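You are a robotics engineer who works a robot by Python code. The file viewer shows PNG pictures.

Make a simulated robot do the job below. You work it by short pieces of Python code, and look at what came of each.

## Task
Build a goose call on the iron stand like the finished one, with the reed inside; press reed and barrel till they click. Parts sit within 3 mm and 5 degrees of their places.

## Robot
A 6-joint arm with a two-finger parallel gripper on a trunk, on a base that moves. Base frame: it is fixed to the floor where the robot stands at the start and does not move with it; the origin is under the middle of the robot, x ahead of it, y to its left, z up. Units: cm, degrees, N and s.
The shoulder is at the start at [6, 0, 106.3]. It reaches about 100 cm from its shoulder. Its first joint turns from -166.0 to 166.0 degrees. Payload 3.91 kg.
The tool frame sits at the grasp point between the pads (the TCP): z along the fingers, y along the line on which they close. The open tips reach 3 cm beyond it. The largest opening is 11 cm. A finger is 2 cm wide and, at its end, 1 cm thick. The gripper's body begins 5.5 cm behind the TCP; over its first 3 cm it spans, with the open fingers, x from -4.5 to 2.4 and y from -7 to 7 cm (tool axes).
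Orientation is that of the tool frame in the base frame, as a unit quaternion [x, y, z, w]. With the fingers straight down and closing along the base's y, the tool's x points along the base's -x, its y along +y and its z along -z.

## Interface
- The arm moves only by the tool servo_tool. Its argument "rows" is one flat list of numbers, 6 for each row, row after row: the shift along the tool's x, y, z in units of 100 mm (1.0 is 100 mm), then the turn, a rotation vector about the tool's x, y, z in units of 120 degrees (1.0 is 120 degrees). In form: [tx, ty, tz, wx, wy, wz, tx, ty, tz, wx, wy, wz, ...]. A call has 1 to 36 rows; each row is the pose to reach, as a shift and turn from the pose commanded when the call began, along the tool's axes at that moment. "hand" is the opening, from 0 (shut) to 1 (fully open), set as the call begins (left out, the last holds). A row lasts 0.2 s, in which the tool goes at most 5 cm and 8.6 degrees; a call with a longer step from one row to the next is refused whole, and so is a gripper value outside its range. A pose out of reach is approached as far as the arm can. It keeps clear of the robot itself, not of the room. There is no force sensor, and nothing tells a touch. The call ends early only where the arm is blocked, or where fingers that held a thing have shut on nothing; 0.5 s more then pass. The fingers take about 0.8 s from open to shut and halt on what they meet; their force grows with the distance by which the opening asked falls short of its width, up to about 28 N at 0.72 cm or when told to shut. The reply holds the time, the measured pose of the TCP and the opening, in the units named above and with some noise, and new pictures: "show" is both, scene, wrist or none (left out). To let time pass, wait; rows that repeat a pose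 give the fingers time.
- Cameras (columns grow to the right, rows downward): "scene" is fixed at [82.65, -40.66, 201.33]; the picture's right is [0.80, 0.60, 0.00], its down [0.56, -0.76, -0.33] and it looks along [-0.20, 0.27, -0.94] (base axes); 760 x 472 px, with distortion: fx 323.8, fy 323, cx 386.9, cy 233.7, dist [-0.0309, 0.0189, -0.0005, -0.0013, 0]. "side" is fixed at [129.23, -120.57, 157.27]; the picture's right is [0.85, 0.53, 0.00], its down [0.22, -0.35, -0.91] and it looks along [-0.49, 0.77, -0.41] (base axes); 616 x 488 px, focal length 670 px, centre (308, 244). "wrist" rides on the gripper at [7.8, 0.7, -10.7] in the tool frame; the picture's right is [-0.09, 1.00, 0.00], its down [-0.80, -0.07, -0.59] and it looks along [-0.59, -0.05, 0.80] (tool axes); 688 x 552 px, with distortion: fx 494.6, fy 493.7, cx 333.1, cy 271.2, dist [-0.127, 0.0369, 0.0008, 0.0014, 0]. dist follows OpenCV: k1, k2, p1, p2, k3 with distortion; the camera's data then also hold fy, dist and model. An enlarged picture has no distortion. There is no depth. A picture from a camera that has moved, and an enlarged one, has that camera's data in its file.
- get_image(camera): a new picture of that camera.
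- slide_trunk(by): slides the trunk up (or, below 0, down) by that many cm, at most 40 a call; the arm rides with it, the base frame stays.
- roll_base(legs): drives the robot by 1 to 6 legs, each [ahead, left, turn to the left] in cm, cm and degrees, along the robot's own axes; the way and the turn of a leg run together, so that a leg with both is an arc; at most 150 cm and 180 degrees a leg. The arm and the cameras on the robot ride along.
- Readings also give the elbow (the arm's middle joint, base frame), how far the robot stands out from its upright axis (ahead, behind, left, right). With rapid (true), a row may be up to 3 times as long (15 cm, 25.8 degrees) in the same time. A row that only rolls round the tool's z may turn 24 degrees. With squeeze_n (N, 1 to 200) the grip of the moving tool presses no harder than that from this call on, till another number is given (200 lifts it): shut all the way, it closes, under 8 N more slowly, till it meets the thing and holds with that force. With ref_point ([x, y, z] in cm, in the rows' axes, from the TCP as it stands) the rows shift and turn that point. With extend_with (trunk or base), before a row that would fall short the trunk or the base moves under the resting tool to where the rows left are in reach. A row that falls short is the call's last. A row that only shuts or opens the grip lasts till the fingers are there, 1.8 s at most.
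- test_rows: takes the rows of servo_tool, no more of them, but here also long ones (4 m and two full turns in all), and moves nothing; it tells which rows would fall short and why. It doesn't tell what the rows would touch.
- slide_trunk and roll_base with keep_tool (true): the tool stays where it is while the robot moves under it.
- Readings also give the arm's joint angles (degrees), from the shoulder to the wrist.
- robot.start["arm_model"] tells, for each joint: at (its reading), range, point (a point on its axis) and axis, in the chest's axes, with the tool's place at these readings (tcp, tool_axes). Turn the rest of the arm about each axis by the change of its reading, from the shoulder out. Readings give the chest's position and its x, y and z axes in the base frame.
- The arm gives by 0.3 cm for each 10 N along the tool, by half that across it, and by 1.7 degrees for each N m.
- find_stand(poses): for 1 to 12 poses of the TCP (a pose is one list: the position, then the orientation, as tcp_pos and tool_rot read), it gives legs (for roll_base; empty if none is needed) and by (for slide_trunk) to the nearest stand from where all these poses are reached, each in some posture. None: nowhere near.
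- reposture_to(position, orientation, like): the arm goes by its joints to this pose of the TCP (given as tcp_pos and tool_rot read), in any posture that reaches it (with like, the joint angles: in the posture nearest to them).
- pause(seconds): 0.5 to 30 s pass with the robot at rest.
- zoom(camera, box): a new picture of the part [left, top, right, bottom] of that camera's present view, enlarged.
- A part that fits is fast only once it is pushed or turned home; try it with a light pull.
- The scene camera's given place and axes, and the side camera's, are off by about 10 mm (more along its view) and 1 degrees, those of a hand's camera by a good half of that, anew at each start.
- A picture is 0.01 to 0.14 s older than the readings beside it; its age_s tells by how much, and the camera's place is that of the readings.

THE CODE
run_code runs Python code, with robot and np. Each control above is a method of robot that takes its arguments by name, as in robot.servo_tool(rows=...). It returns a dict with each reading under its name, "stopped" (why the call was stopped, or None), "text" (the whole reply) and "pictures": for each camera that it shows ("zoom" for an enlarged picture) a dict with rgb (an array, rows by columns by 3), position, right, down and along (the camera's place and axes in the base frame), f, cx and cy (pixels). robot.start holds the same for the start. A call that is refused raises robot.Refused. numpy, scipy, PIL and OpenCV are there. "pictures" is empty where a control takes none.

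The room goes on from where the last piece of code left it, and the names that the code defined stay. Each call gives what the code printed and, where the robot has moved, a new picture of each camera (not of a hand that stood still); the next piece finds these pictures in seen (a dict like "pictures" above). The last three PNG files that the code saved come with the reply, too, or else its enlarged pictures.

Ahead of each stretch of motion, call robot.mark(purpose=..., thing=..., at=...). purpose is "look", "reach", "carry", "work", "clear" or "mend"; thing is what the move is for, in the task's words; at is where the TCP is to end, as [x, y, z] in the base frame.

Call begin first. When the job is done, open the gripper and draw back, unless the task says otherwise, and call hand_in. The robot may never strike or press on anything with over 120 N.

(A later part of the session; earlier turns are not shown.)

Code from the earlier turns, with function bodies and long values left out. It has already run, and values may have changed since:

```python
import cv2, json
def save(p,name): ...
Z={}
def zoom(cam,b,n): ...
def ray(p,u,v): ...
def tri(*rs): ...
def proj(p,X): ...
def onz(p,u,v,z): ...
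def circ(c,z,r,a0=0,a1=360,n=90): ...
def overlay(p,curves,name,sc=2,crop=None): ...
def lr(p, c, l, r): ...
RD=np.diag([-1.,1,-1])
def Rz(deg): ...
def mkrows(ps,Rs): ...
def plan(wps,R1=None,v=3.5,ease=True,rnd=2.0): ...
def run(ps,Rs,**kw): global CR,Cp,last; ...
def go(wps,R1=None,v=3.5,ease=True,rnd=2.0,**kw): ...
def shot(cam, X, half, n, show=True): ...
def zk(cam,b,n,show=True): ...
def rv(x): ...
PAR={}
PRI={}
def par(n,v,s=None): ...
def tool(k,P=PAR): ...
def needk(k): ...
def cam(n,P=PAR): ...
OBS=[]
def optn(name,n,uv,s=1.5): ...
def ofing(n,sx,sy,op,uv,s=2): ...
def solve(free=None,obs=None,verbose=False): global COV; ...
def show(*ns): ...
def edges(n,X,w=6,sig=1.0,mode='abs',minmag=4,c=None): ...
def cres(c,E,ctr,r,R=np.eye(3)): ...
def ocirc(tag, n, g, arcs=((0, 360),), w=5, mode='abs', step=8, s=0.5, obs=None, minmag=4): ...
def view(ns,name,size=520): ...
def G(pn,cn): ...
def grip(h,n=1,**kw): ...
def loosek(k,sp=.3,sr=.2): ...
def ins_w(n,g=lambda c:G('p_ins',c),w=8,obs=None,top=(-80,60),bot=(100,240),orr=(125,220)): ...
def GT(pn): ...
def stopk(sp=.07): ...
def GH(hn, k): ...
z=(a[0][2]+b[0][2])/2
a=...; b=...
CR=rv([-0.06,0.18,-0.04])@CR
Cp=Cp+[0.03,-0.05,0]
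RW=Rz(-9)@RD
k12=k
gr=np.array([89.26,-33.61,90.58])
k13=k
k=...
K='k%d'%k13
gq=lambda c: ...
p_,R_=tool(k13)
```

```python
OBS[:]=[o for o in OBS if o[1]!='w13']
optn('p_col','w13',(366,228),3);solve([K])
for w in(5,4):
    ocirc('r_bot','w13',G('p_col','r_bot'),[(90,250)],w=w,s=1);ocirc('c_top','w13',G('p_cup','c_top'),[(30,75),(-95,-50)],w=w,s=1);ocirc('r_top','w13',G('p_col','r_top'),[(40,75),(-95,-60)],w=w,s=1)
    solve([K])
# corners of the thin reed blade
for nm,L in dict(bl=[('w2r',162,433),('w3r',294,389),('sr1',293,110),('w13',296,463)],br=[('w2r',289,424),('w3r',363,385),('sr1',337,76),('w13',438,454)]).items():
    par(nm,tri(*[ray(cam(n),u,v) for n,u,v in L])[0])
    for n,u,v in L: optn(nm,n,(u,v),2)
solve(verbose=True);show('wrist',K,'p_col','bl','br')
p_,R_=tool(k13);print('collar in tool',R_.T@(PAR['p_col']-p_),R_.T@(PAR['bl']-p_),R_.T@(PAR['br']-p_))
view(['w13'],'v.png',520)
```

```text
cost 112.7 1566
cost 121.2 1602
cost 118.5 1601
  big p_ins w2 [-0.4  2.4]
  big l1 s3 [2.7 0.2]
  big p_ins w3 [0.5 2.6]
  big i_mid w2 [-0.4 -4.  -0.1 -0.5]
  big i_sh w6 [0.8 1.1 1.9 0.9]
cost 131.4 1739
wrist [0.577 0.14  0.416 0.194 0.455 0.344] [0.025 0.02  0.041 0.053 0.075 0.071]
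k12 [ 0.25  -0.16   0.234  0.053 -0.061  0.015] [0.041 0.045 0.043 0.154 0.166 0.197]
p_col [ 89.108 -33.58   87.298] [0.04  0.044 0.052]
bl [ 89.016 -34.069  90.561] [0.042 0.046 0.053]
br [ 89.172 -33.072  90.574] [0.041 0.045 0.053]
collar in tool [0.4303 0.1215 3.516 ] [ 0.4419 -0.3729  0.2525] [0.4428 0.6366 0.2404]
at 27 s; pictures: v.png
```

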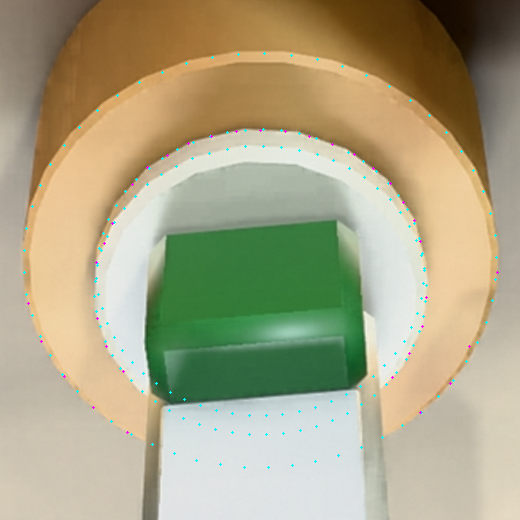

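```python
tg=Cp+CR@[0.25,0.11,0.33]
robot.mark(purpose="reach",thing="reed",at=[89.26,-33.61,90.46])
run([tg],[RW])
k=stopk(.1);zk('wrist',[240,160,420,304],'w14');k14=k
def track(n0,n1,box,m=60):
    a=cv2.cvtColor(Z[n0]['rgb'],cv2.COLOR_RGB2GRAY).astype(np.float32);b=cv2.cvtColor(Z[n1]['rgb'],cv2.COLOR_RGB2GRAY).astype(np.float32)
    r_=cv2.matchTemplate(b,a[box[1]:box[3],box[0]:box[2]],cv2.TM_CCOEFF_NORMED);_,mx,_,l=cv2.minMaxLoc(r_);return np.array(l)-box[:2],mx
d,mx=track('w13','w14',[250,110,480,300]);print(d,mx)
o,dd=ray(cam('w14'),*(np.array([366,228])+d));p_,R_=tool(k);o=R_.T@(o-p_);dd=R_.T@dd
zc=p_[2]-PAR['p_col'][2];c=o+dd*(zc-o[2])/dd[2];print('collar in tool',c)
if abs(c[1])<0.07 and 3.03<zc<3.35 and -0.1<c[0]<0.4:
    grip(0);k15=stopk(.1);zk('wrist',[240,160,420,304],'w15');shot('side',gr-[0,0,2],40,'sd15')
```

```text
t 27.8 cmd [ 89.03 -33.46  90.25] read [89.16, -33.63, 90.83] d [ 0.13 -0.17  0.58] drot [ 0.1  -0.24  0.05] open 3.11 stopped None q [16.5, 58.2, 0.0, 60.7, 0.1, 60.8, -7.9] chest [24.61, -9.2, 106.26]
k 13 by readings [ 0.12 -0.1   0.28]
[-15  56] 0.9688723087310791
collar in tool [ 0.115  -0.0274  3.1445]
t 28.5 cmd [ 89.03 -33.46  90.25] read [89.2, -33.63, 90.83] d [ 0.17 -0.17  0.58] drot [ 0.1  -0.24  0.05] open 1.13 stopped None q [16.5, 58.2, 0.0, 60.5, 0.1, 61.0, -7.9] chest [24.61, -9.21, 106.26]
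k 14 by readings [ 0.16 -0.1   0.29]
at 29 s; pictures: scene, wrist, side, w14.png, w15.png, sd15.png
```

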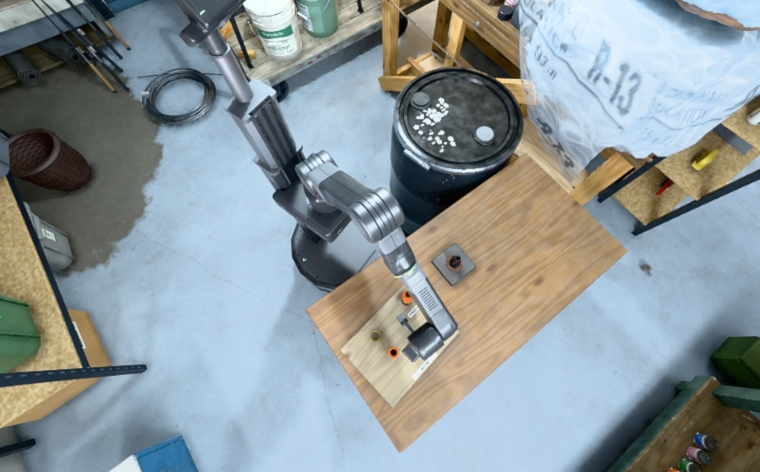

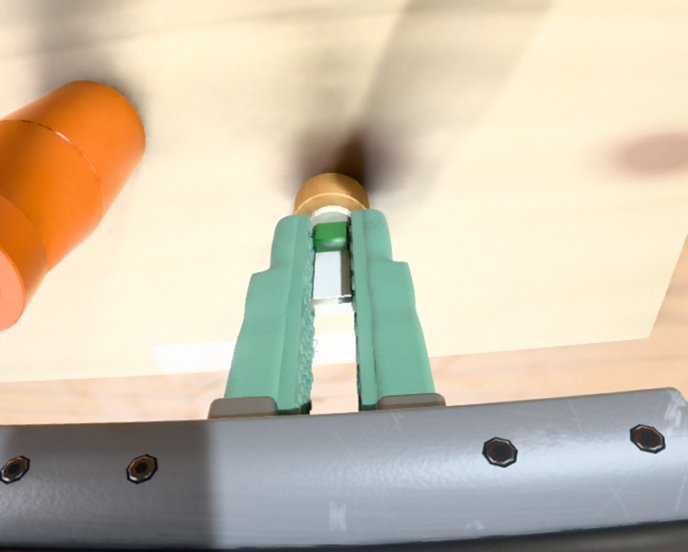

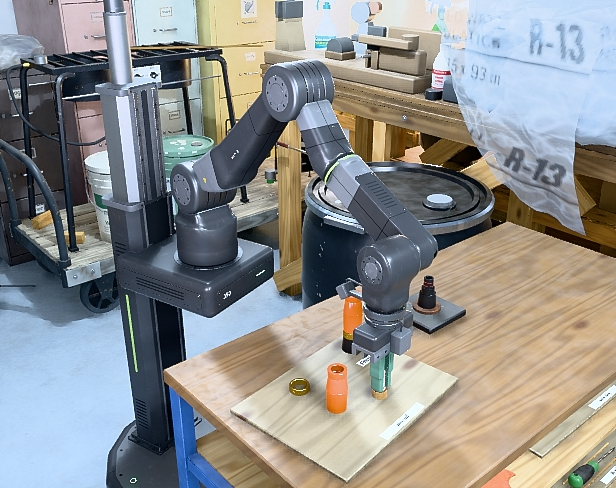

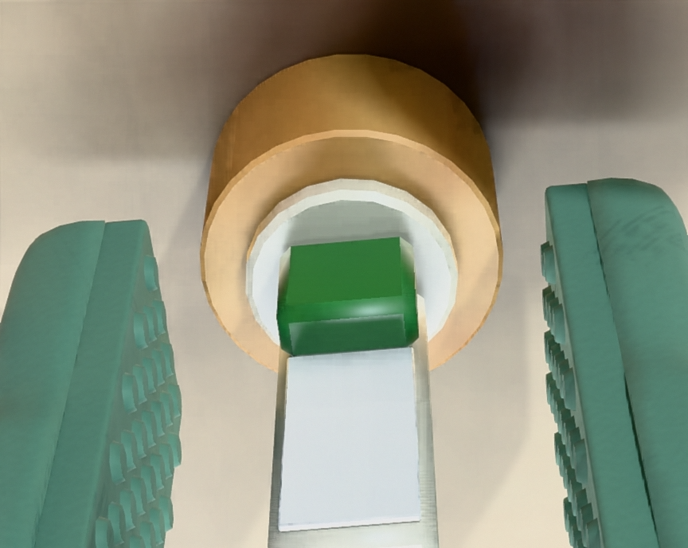

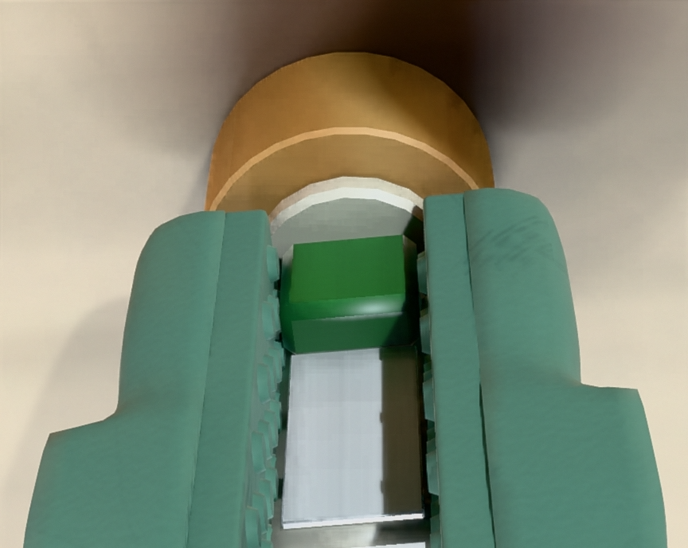

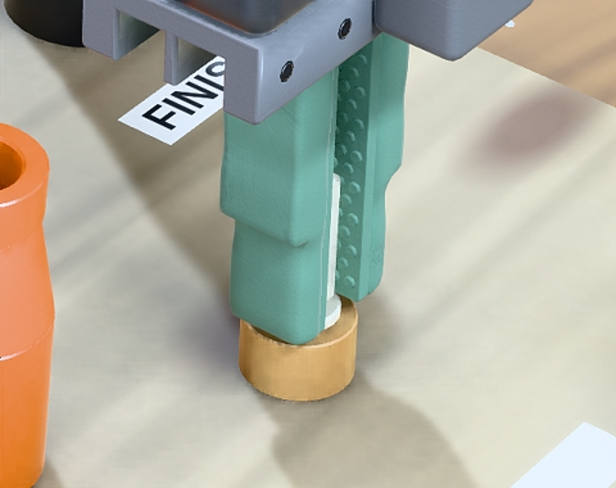

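```python
robot.mark(purpose="carry",thing="reed into the insert",at=[84.62,-2.29,97.2])
run([Cp+[0,0,d] for d in(0.3,0.9,1.9,3.2,4.5)],[RW]*5)
k16=stopk(.1);zk('wrist',[240,160,420,304],'w16');shot('side',Cp-[0,0,4],40,'sd16');
```

```text
t 30.0 cmd [ 89.03 -33.46  94.75] read [89.0, -33.7, 94.95] d [-0.03 -0.24  0.2 ] drot [ 0.1  -0.24  0.05] open 1.13 stopped None q [16.7, 54.7, 0.0, 59.9, 0.1, 65.1, -8.0] chest [24.6, -9.21, 106.26]
k 15 by readings [-0.07 -0.18 -0.09]
at 30 s; pictures: scene, wrist, side, w16.png, sd16.png
```

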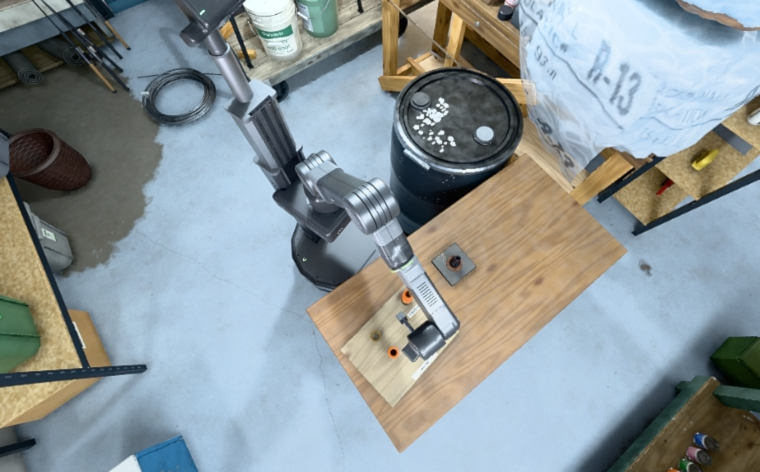

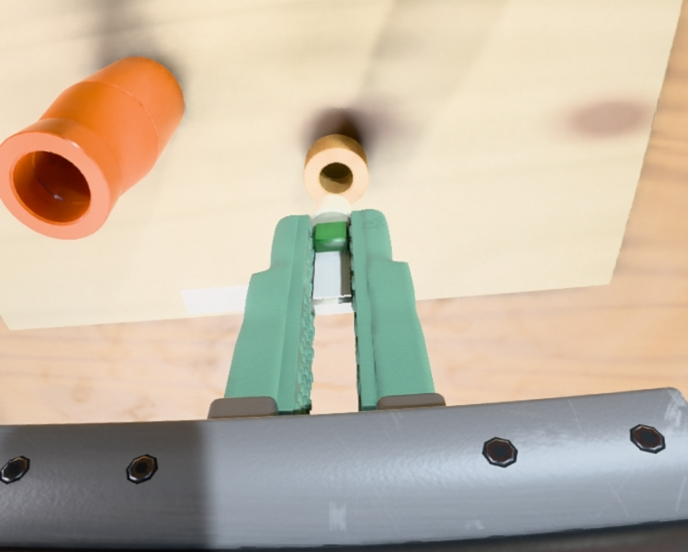

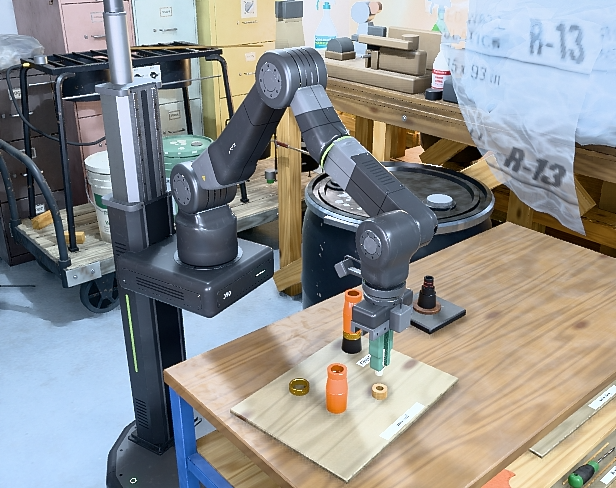

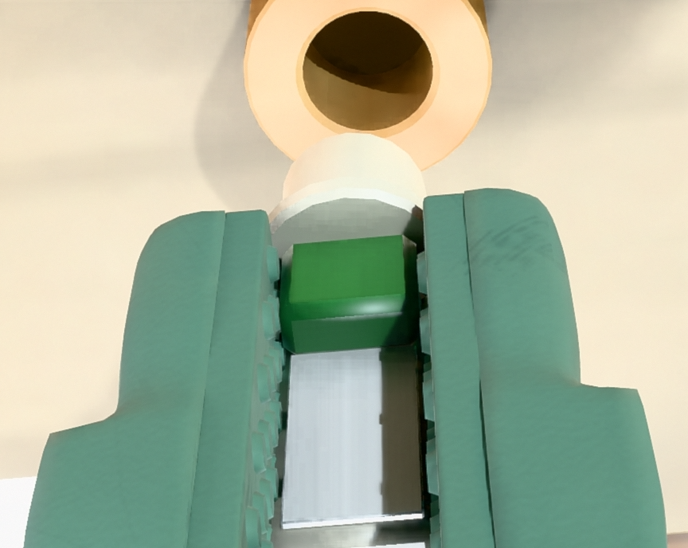

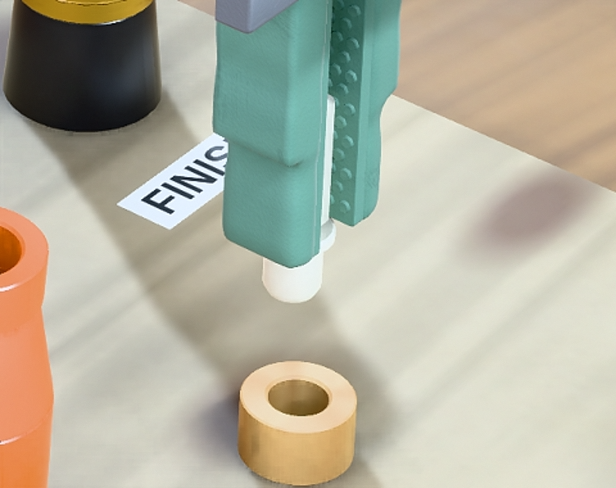

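```python
zk('wrist',[0,40,260,250],'w16b',False);zk('wrist',[270,110,400,215],'w16c',False)
robot.mark(purpose="carry",thing="reed into the insert",at=[84.6,-2.2,98.8])
x,y=84.56,-2.22
go([[88.3,-29,98.2],[x,y,100.3],[x,y,98.8]],v=3.2,rnd=2.5)
k17=stopk(.1);zk('wrist',[240,160,420,304],'w17');zk('wrist',[230,60,440,230],'w17b');shot('side',Cp-[0,0,5],38,'sd17');
```

```text
t 34.1 cmd [84.56 -2.22 98.8 ] read [84.45, -2.49, 98.99] d [-0.11 -0.27  0.19] drot [-0.02 -0.23  0.05] open 1.13 stopped None q [-14.2, 41.7, 0.0, 77.8, 0.0, 60.3, 22.9] chest [24.63, -8.97, 106.2]
k 16 by readings [-0.13 -0.21 -0.11]
at 34 s; pictures: scene, wrist, side, w17.png, w17b.png, sd17.png
```

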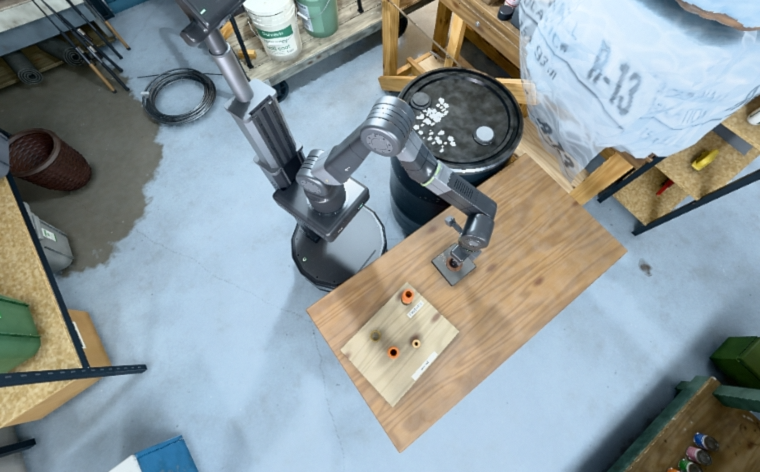

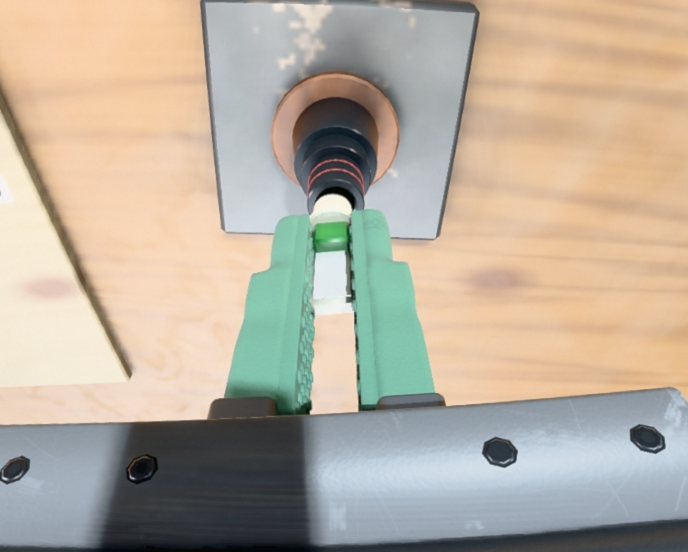

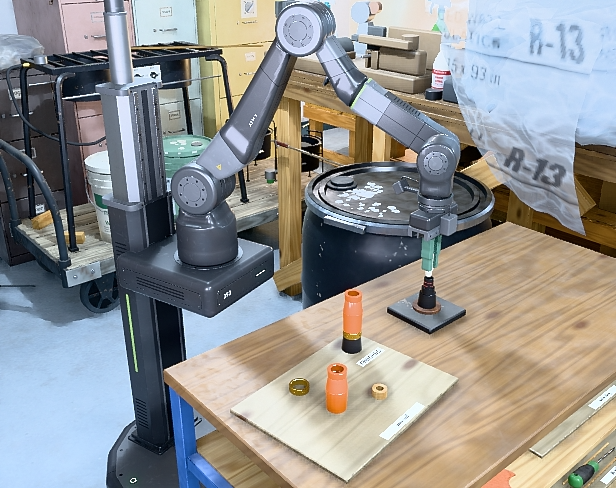

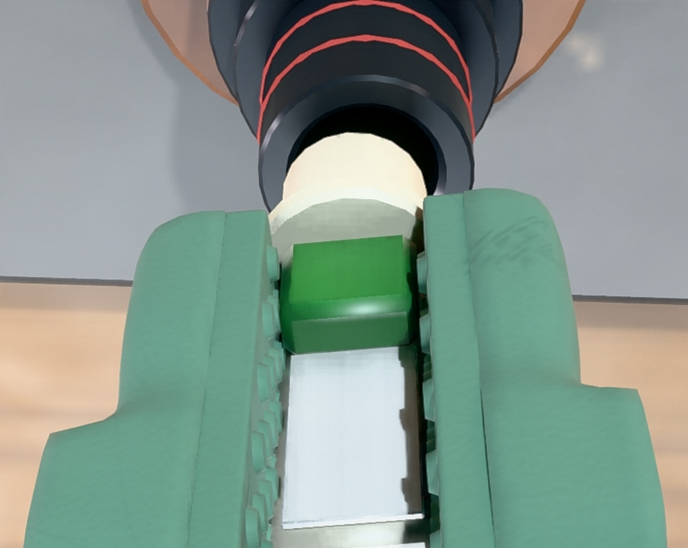

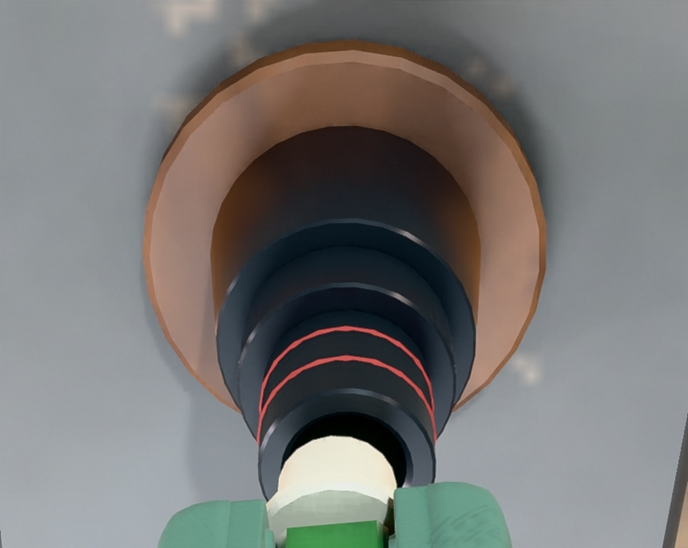

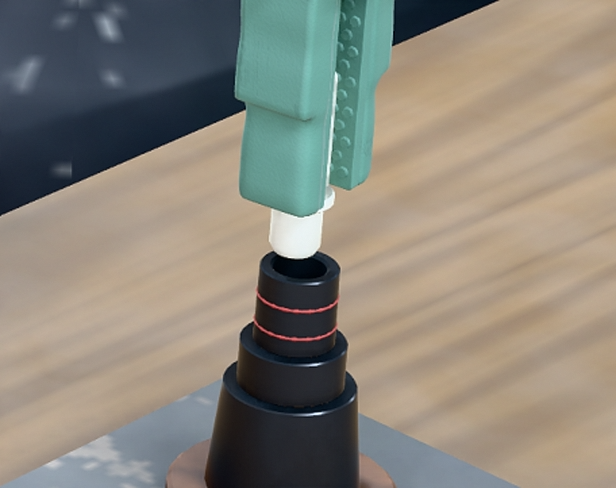

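```python
K='k%d'%k17;PRI[K]=(PRI[K][0],np.array([.12]*3+[.2]*3))
ofing('sd17',-1,1,1.13,(351,191),2)
def ins_low(n,w,obs=None,bot=(100,240),orr=(105,235)):
    for o in('i_o1','i_o2'): ocirc(o,n,gq(o),[orr],w=w+3,mode='red',obs=obs)
    ocirc('i_bot',n,gq('i_bot'),[bot],w=w,obs=obs)
for w in(9,4):
    ins_low('w17b',w);solve([K])
ocirc('i_top','w17',gq('i_top'),[(70,90),(250,275)],w=4,s=1)
par('h_reed',[0.13,0,3.15,0,0],np.array([.1,.03,.1,.3,.5]));gg=GH('h_reed',k17)
par('r_plug',[-1.2,.66],np.array([.3,.05]))
for w in(8,4):
    ocirc('r_plug','w17',gg('r_plug'),[(95,250)],w=w+6 if w>5 else w,s=.7)
    ocirc('r_top','w17',gg('r_top'),[(135,210)],w=w,s=1)
    solve(['h_reed','r_plug'])
ocirc('r_plug','sd17',gg('r_plug'),[(-170,-150),(10,30)],w=4,s=.7)
ocirc('r_top','sd17',gg('r_top'),[(15,40)],w=4,s=1)
solve(verbose=True);show(K,'h_reed','r_plug','q_ins')
print('plug',gg('r_plug')(PAR)[0],'err',gg('r_plug')(PAR)[0]-PAR['q_ins'])
view(['w17','w17b','sd17'],'v.png',480)
```

```text
cost 120.6 1668
cost 120.8 1668
few edges r_top w17
cost 127.7 1692
few edges r_top w17
cost 123.7 1694
  big p_ins w2 [-0.4  2.3]
  big l1 s3 [2.7 0.2]
  big p_ins w3 [0.5 2.6]
  big i_mid w2 [-0.4 -4.  -0.1 -0.6]
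  big i_sh w6 [0.8 1.1 1.9 0.9]
cost 136.4 1855
k16 [-0.087 -0.146 -0.117  0.076 -0.113  0.003] [0.034 0.035 0.042 0.077 0.087 0.2  ]
h_reed [ 0.171 -0.     3.128  0.035  0.232] [0.021 0.01  0.054 0.289 0.437]
r_plug [-1.407  0.654] [0.047 0.006]
q_ins [84.48  -2.266 93.465] [0.03  0.034 0.044]
plug [84.307  -2.3331 94.1481] err [-0.1727 -0.0675  0.6833]
at 34 s; pictures: v.png
```

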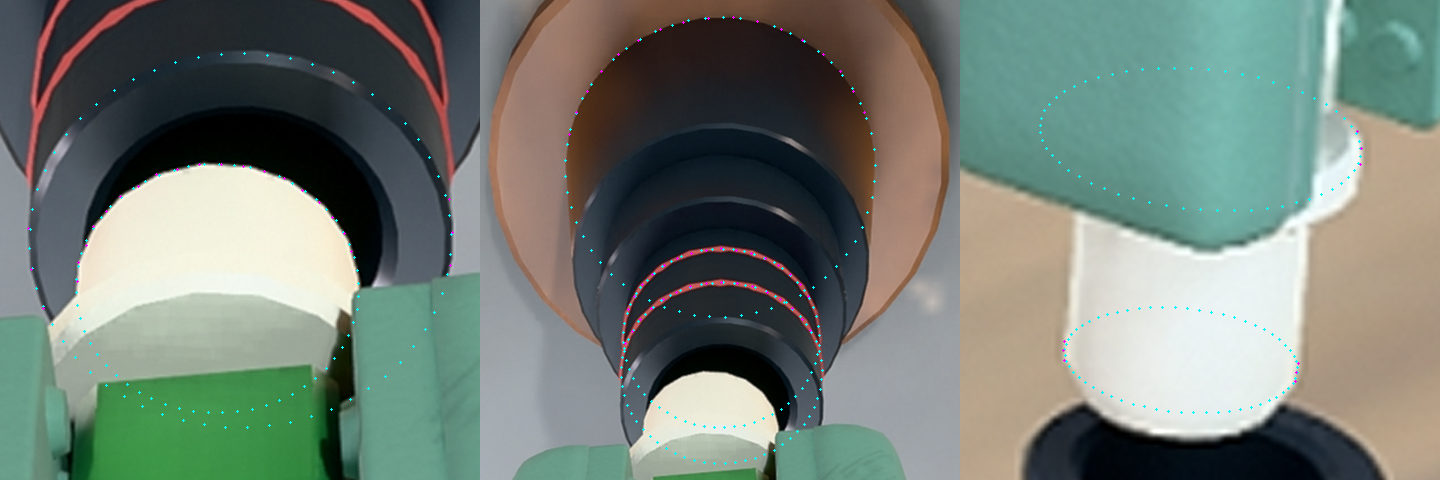

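```python
def locate(tag,sp=.1,box=[230,60,440,230],**kw):
    k=stopk(sp);K='k%d'%k;n='w'+tag;zk('wrist',box,n,False);L=[]
    for w in(10,5,4):
        ins_low(n,w,obs=L,**kw);solve([K],obs=L)
    show(K);return k
run([Cp+[0.12,0.05,-0.15],Cp+[0.17,0.06,-0.45]],[RW]*2)
k=locate('18');gg=GH('h_reed',k);print('err',gg('r_plug')(PAR)[0]-PAR['q_ins'])
zk('wrist',[240,160,420,304],'w18c');shot('side',[84.5,-2.3,93.8],38,'sd18');
```

```text
t 34.9 cmd [84.73 -2.16 98.35] read [84.6, -2.42, 98.57] d [-0.13 -0.26  0.22] drot [-0.02 -0.23  0.05] open 1.13 stopped None q [-14.2, 42.3, 0.0, 77.4, 0.0, 60.1, 23.0] chest [24.64, -8.96, 106.2]
k 17 by readings [-0.07 -0.14 -0.03]
cost 50.9 54
cost 2.0 55
cost 1.9 55
k17 [ 0.054 -0.095 -0.051  0.062 -0.076  0.   ] [0.027 0.011 0.05  0.062 0.086 0.12 ]
err [0.1354 0.0423 0.2997]
at 35 s; pictures: scene, wrist, side, w18c.png, sd18.png
```

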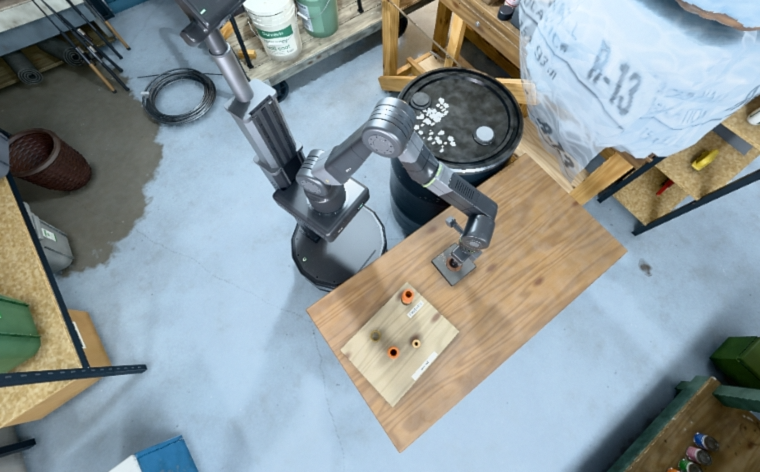

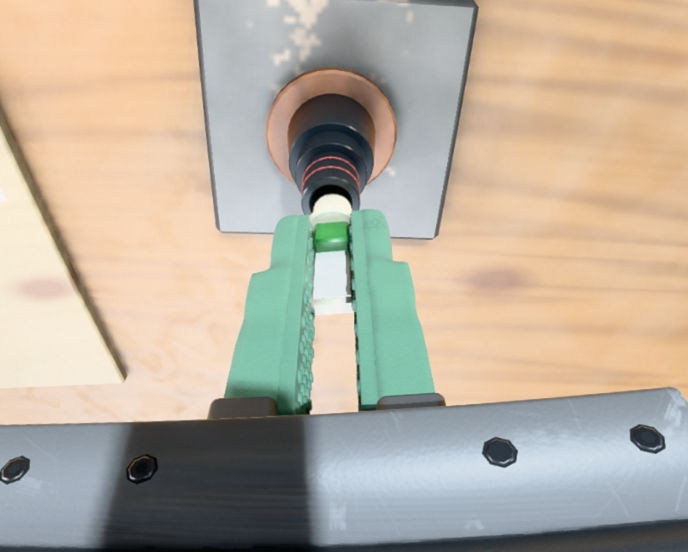

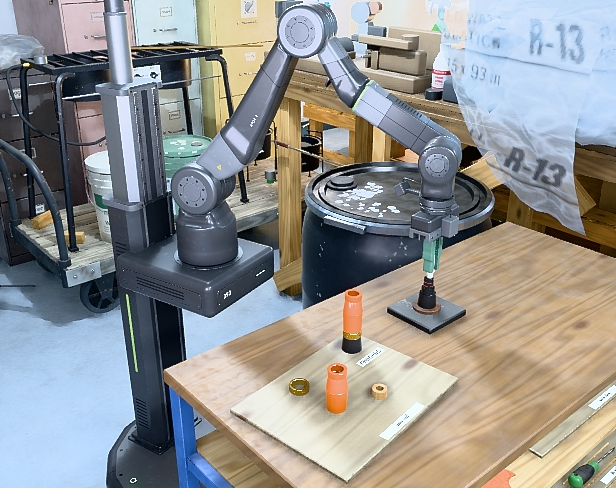

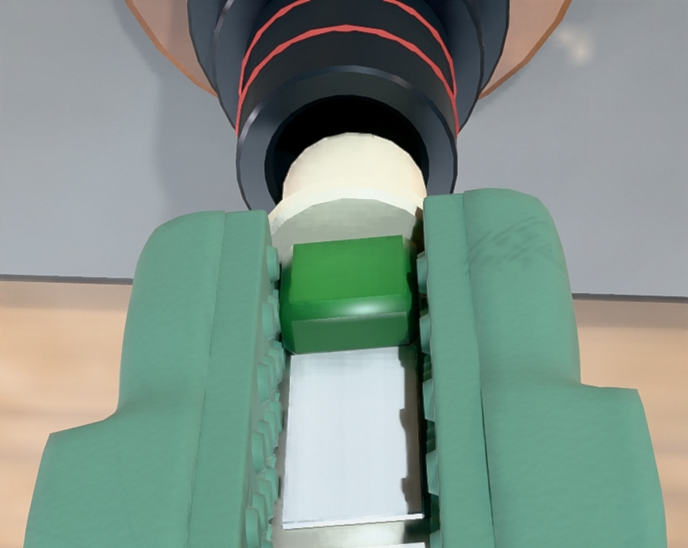

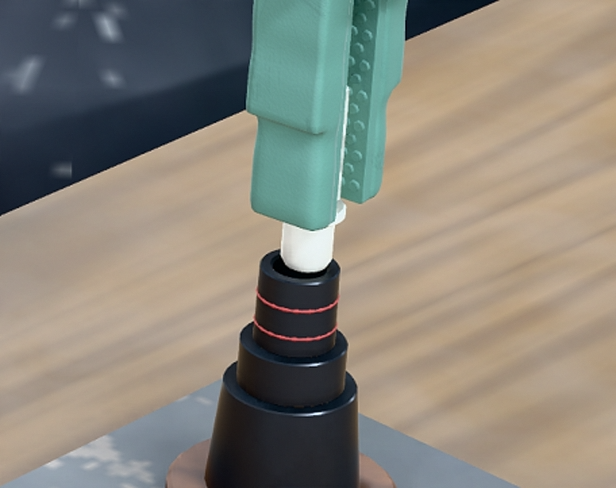

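```python
x,y=84.64,-2.19
run([np.array([x,y,z]) for z in(98.25,98.0,97.7,97.4,97.1,96.85)],[RW]*6)
k=locate('19');gg=GH('h_reed',k);print('collar underside - insert top',gg('r_bot')(PAR)[0]-PAR['q_ins'])
zk('wrist',[240,160,420,304],'w19c');shot('side',[84.5,-2.3,93.8],38,'sd19');print(track('w17','w19c',[285,225,415,535]))
```

```text
t 36.4 cmd [84.64 -2.19 96.85] read [84.79, -2.4, 97.28] d [ 0.15 -0.21  0.43] drot [-0.12 -0.11  0.05] open 1.13 stopped None q [-14.2, 43.6, 0.0, 77.8, -0.1, 58.5, 22.9] chest [24.6, -8.97, 106.21]
k 18 by readings [ 0.12 -0.12  0.08]
cost 1.6 55
cost 1.9 55
cost 2.1 55
k18 [ 0.055 -0.108 -0.011  0.097 -0.095  0.   ] [0.026 0.009 0.045 0.061 0.089 0.12 ]
collar underside - insert top [ 0.0513 -0.      0.0576]
(array([0, 0]), 0.9989798069000244)
at 36 s; pictures: scene, wrist, side, w19c.png, sd19.png
```

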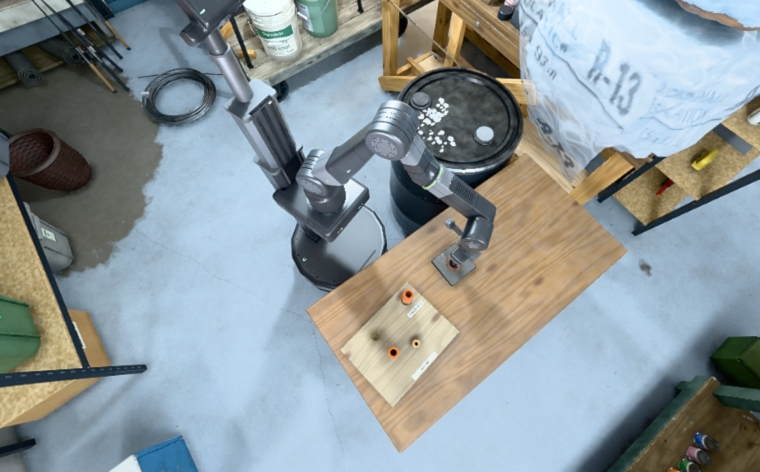

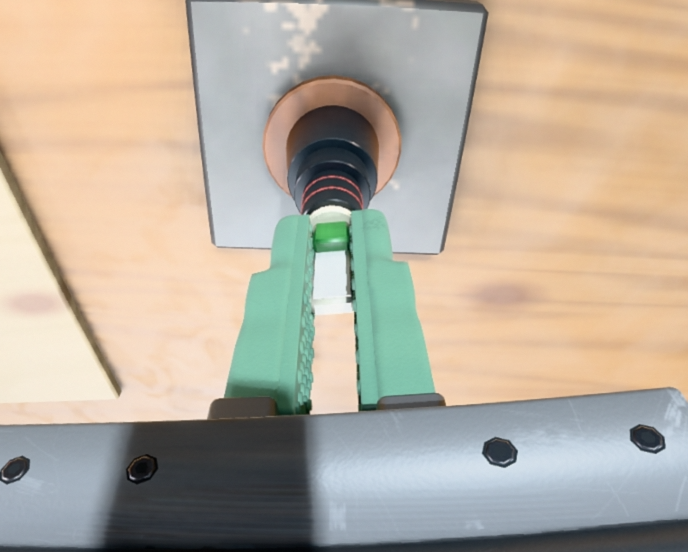

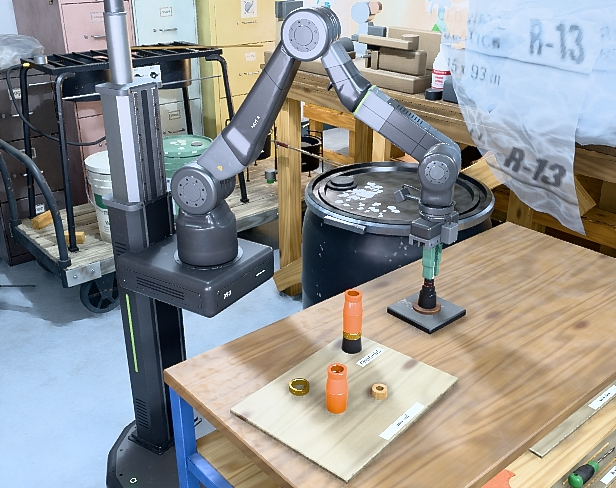

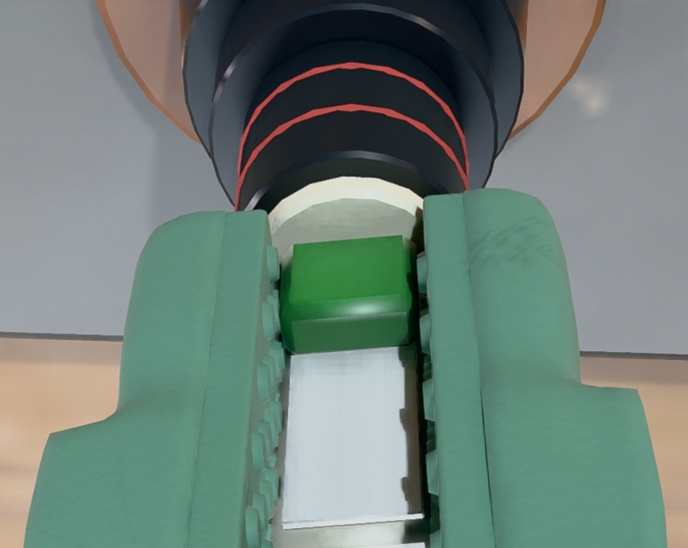

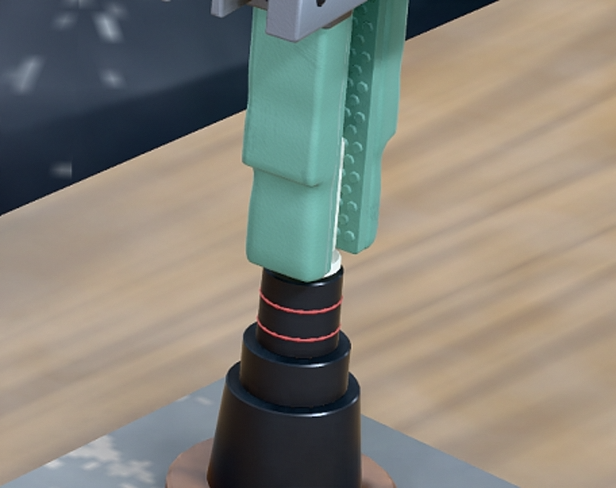

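```python
robot.mark(purpose="work",thing="reed, pressed till it clicks",at=[84.6,-2.2,96.7])
x,y=84.59,-2.20
run([np.array([x,y,z]) for z in(96.6,96.35,96.1,95.95)],[RW]*4)
k=stopk(.5)
zk('wrist',[240,160,420,304],'w20c');shot('side',[84.5,-2.3,93.8],38,'sd20');print('reed in hand',track('w17','w20c',[285,225,415,535]),'finger',track('sd19','sd20',[245,100,335,250]),'insert',track('sd19','sd20',[230,290,360,440]))
```

```text
t 37.3 cmd [84.59 -2.2  95.95] read [84.58, -2.52, 97.18] d [-0.01 -0.32  1.23] drot [-0.04 -0.46 -0.06] open 1.13 stopped None q [-14.2, 43.7, 0.0, 78.1, -0.1, 57.9, 23.0] chest [24.33, -9.16, 106.31]
k 19 by readings [-0.   -0.1   0.87]
reed in hand (array([0, 0]), 0.9974128007888794) finger (array([-3,  2]), 0.970765233039856) insert (array([-1,  0]), 0.9962450265884399)
at 37 s; pictures: scene, wrist, side, w20c.png, sd20.png
```

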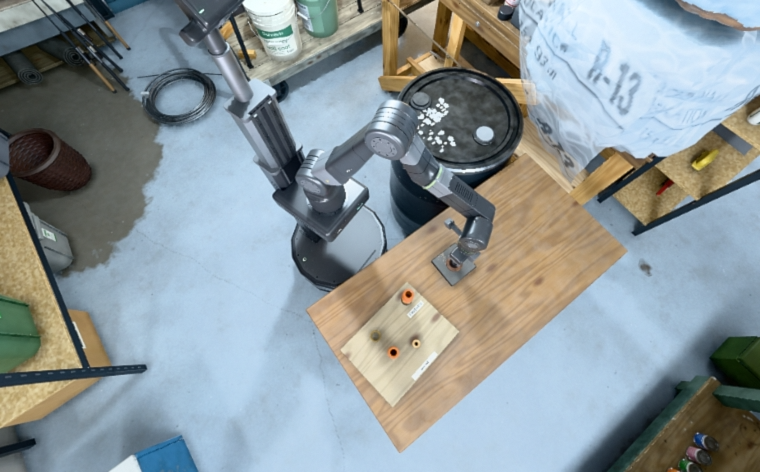

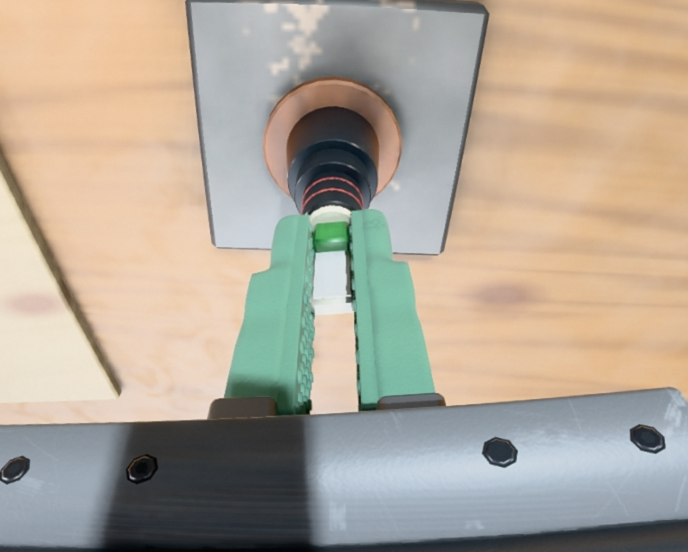

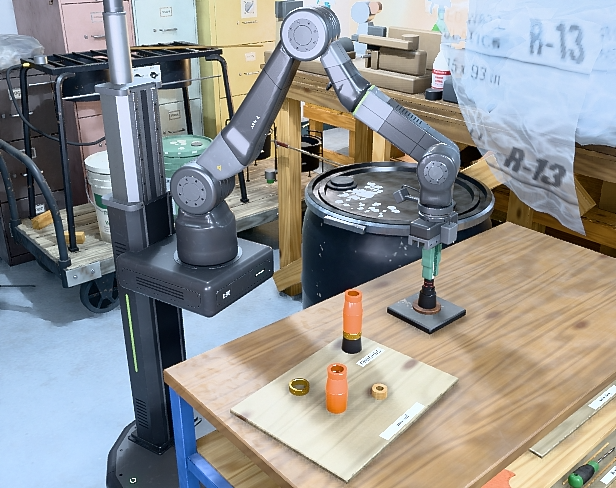

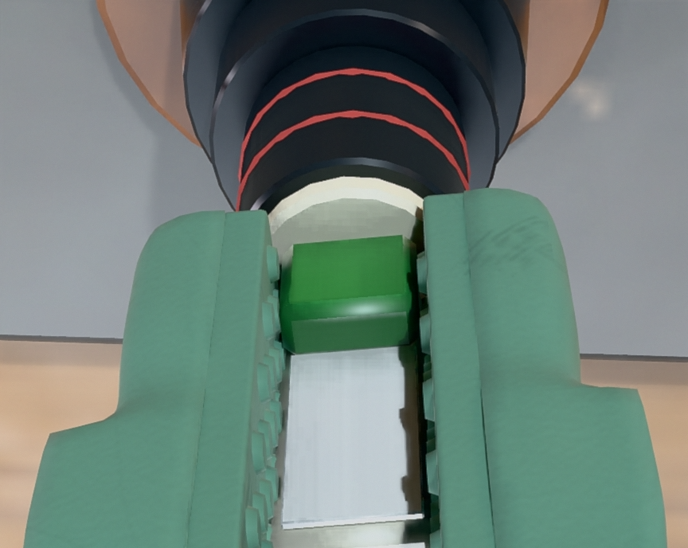

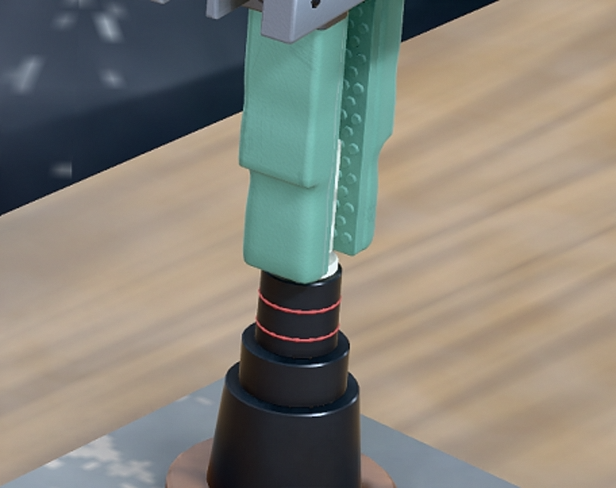

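```python
robot.mark(purpose="work",thing="reed, light pull to check the fit",at=[84.6,-2.2,97.25])
run([np.array([x,y,z]) for z in(96.5,96.95,97.25)],[RW]*3)
k=stopk(.5)
zk('wrist',[240,160,420,304],'w21c');shot('side',[84.5,-2.3,93.8],38,'sd21');print('reed in hand',track('w17','w21c',[285,225,415,535]),'insert in hand',track('w20c','w21c',[240,50,470,200]),'finger',track('sd20','sd21',[245,100,335,250]),'insert',track('sd20','sd21',[230,290,360,440]))
```

```text
t 38.3 cmd [84.59 -2.2  97.25] read [84.68, -2.4, 97.58] d [ 0.09 -0.2   0.33] drot [-0.02 -0.23  0.05] open 1.13 stopped None q [-14.2, 43.1, 0.0, 78.0, -0.1, 58.6, 22.9] chest [24.56, -9.06, 106.13]
k 20 by readings [ 0.04 -0.1  -0.02]
reed in hand (array([0, 0]), 0.9978485107421875) insert in hand (array([0, 0]), 0.9990623593330383) finger (array([  2, -16]), 0.9570165872573853) insert (array([  1, -16]), 0.984467089176178)
at 38 s; pictures: scene, wrist, side, w21c.png, sd21.png
```

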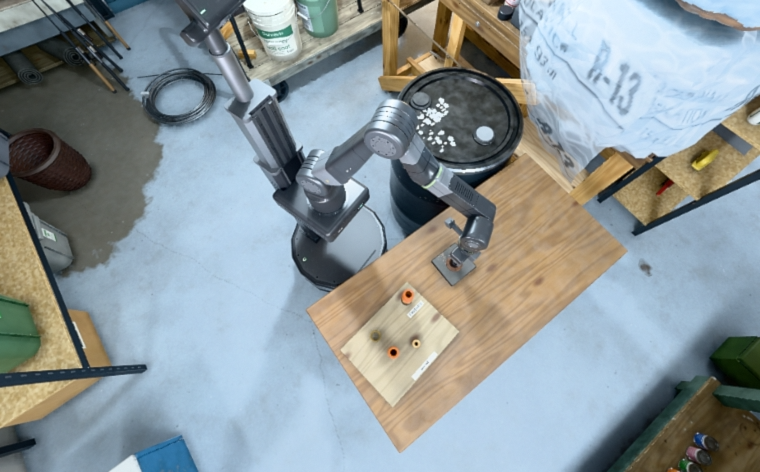

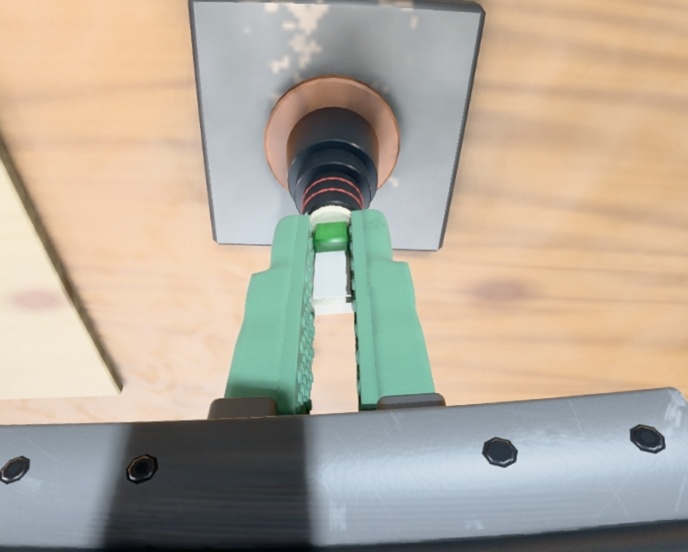

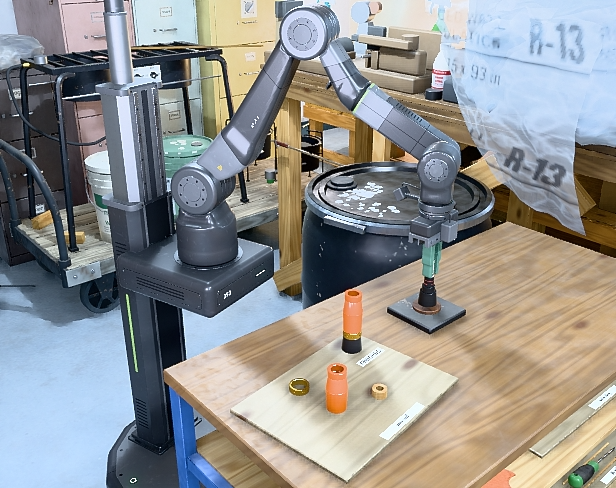

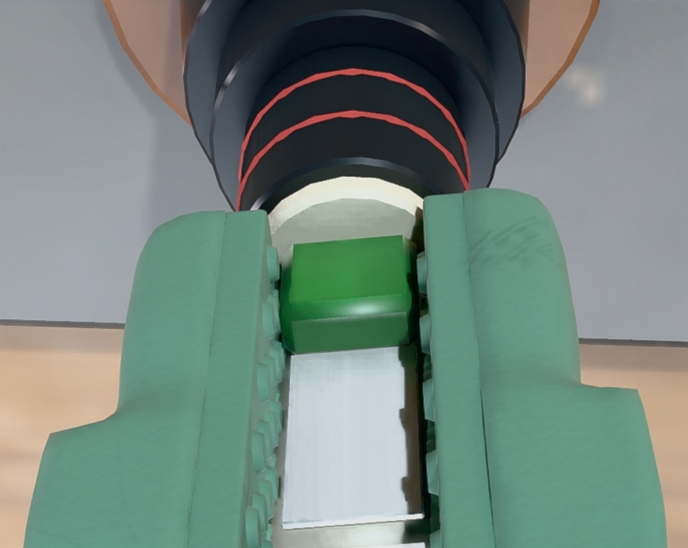

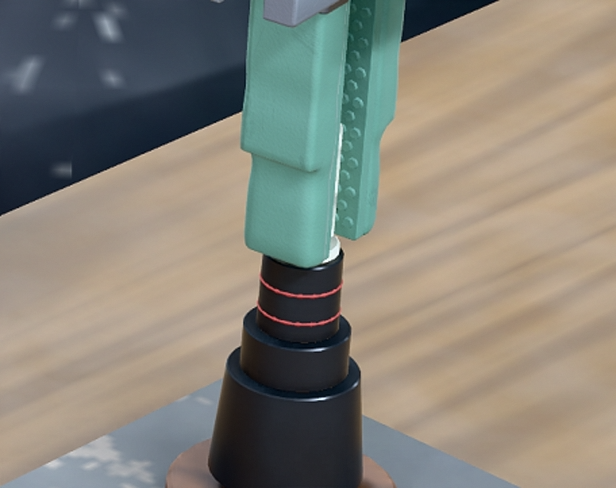

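```python
OBS[:]=[o for o in OBS if o[0] not in('p_band','p_bar')]
par('n_top',[-.03,1.76],np.array([.005,.1]));par('n_bot',[-1.17,1.76],np.array([.15,.1]));par('n_in',[-.06,1.43],np.array([.05,.1]))
par('b_top',[-.04,1.63],np.array([.005,.1]));par('b_bot',[-7.66,1.71],np.array([.3,.1]));par('b_mid',[-3.8,1.83],np.array([.3,.1]));par('b_in',[-.0,1.08],np.array([.05,.1]))
PRI['k15']=(PRI['k15'][0],np.array([.12]*3+[.2]*3))
for w in(6,4):
    ocirc('n_top','s4',G('p_band','n_top'),[(20,50),(190,220)],w=w,s=1);ocirc('n_bot','s4',G('p_band','n_bot'),[(-145,15)],w=w)
    ocirc('n_top','c3',G('p_band','n_top'),[(80,280)],w=w,s=1);ocirc('n_bot','c3',G('p_band','n_bot'),[(-70,70)],w=w,s=1);ocirc('n_in','c3',G('p_band','n_in'),[(-80,80)],w=w,s=1)
    ocirc('b_top','s4',G('p_bar','b_top'),[(25,205)],w=w);ocirc('b_bot','s4',G('p_bar','b_bot'),[(-145,15)],w=w)
    ocirc('b_mid','c3',G('p_bar','b_mid'),w=w)
    ocirc('c_top','w16c',G('p_cup','c_top'),[(20,75),(-95,-45)],w=w+4,s=1);ocirc('c_bot','w16c',G('p_cup','c_bot'),[(100,240)],w=w+4,s=1)
    solve(['p_band','p_bar','n_top','n_bot','n_in','b_top','b_bot','b_mid','k15'])
ocirc('b_bot','w13b',G('p_bar','b_bot'),[(30,160)],w=7);ocirc('b_bot','w16b',G('p_bar','b_bot'),[(30,160)],w=7);ocirc('b_top','w16b',G('p_bar','b_top'),[(-60,20),(-160,-130)],w=7)
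solve(verbose=True);show('wrist','k15','p_band','p_bar','n_top','n_bot','n_in','b_top','b_bot','b_mid','p_fin')
view(['s4','c3','w16b','w16c'],'v.png',560)
```

```text
cost 133.0 1904
cost 132.9 1909
  big p_ins w2 [-0.4  2.3]
  big l1 s3 [2.9 0.2]
  big p_ins w3 [0.5 2.6]
  big i_mid w2 [-0.4 -4.  -0.1 -0.6]
  big i_sh w6 [0.8 1.1 1.9 0.9]
cost 147.7 2131
wrist [0.579 0.136 0.429 0.179 0.426 0.343] [0.023 0.019 0.039 0.05  0.068 0.069]
k15 [-0.057 -0.203 -0.065  0.092 -0.177 -0.023] [0.038 0.046 0.038 0.151 0.088 0.114]
p_band [ 76.494 -39.624  86.772] [0.048 0.05  0.067]
p_bar [ 84.44  -40.363  93.363] [0.044 0.05  0.051]
n_top [-0.03  1.76] [0.005 0.01 ]
n_bot [-1.218  1.77 ] [0.044 0.013]
n_in [-0.064  1.436] [0.05  0.017]
b_top [-0.04   1.645] [0.005 0.007]
b_bot [-7.782  1.719] [0.022 0.007]
b_mid [-3.812  1.85 ] [0.284 0.009]
p_fin [ 77.994 -23.252  97.614] [0.053 0.071 0.072]
at 38 s; pictures: v.png
```

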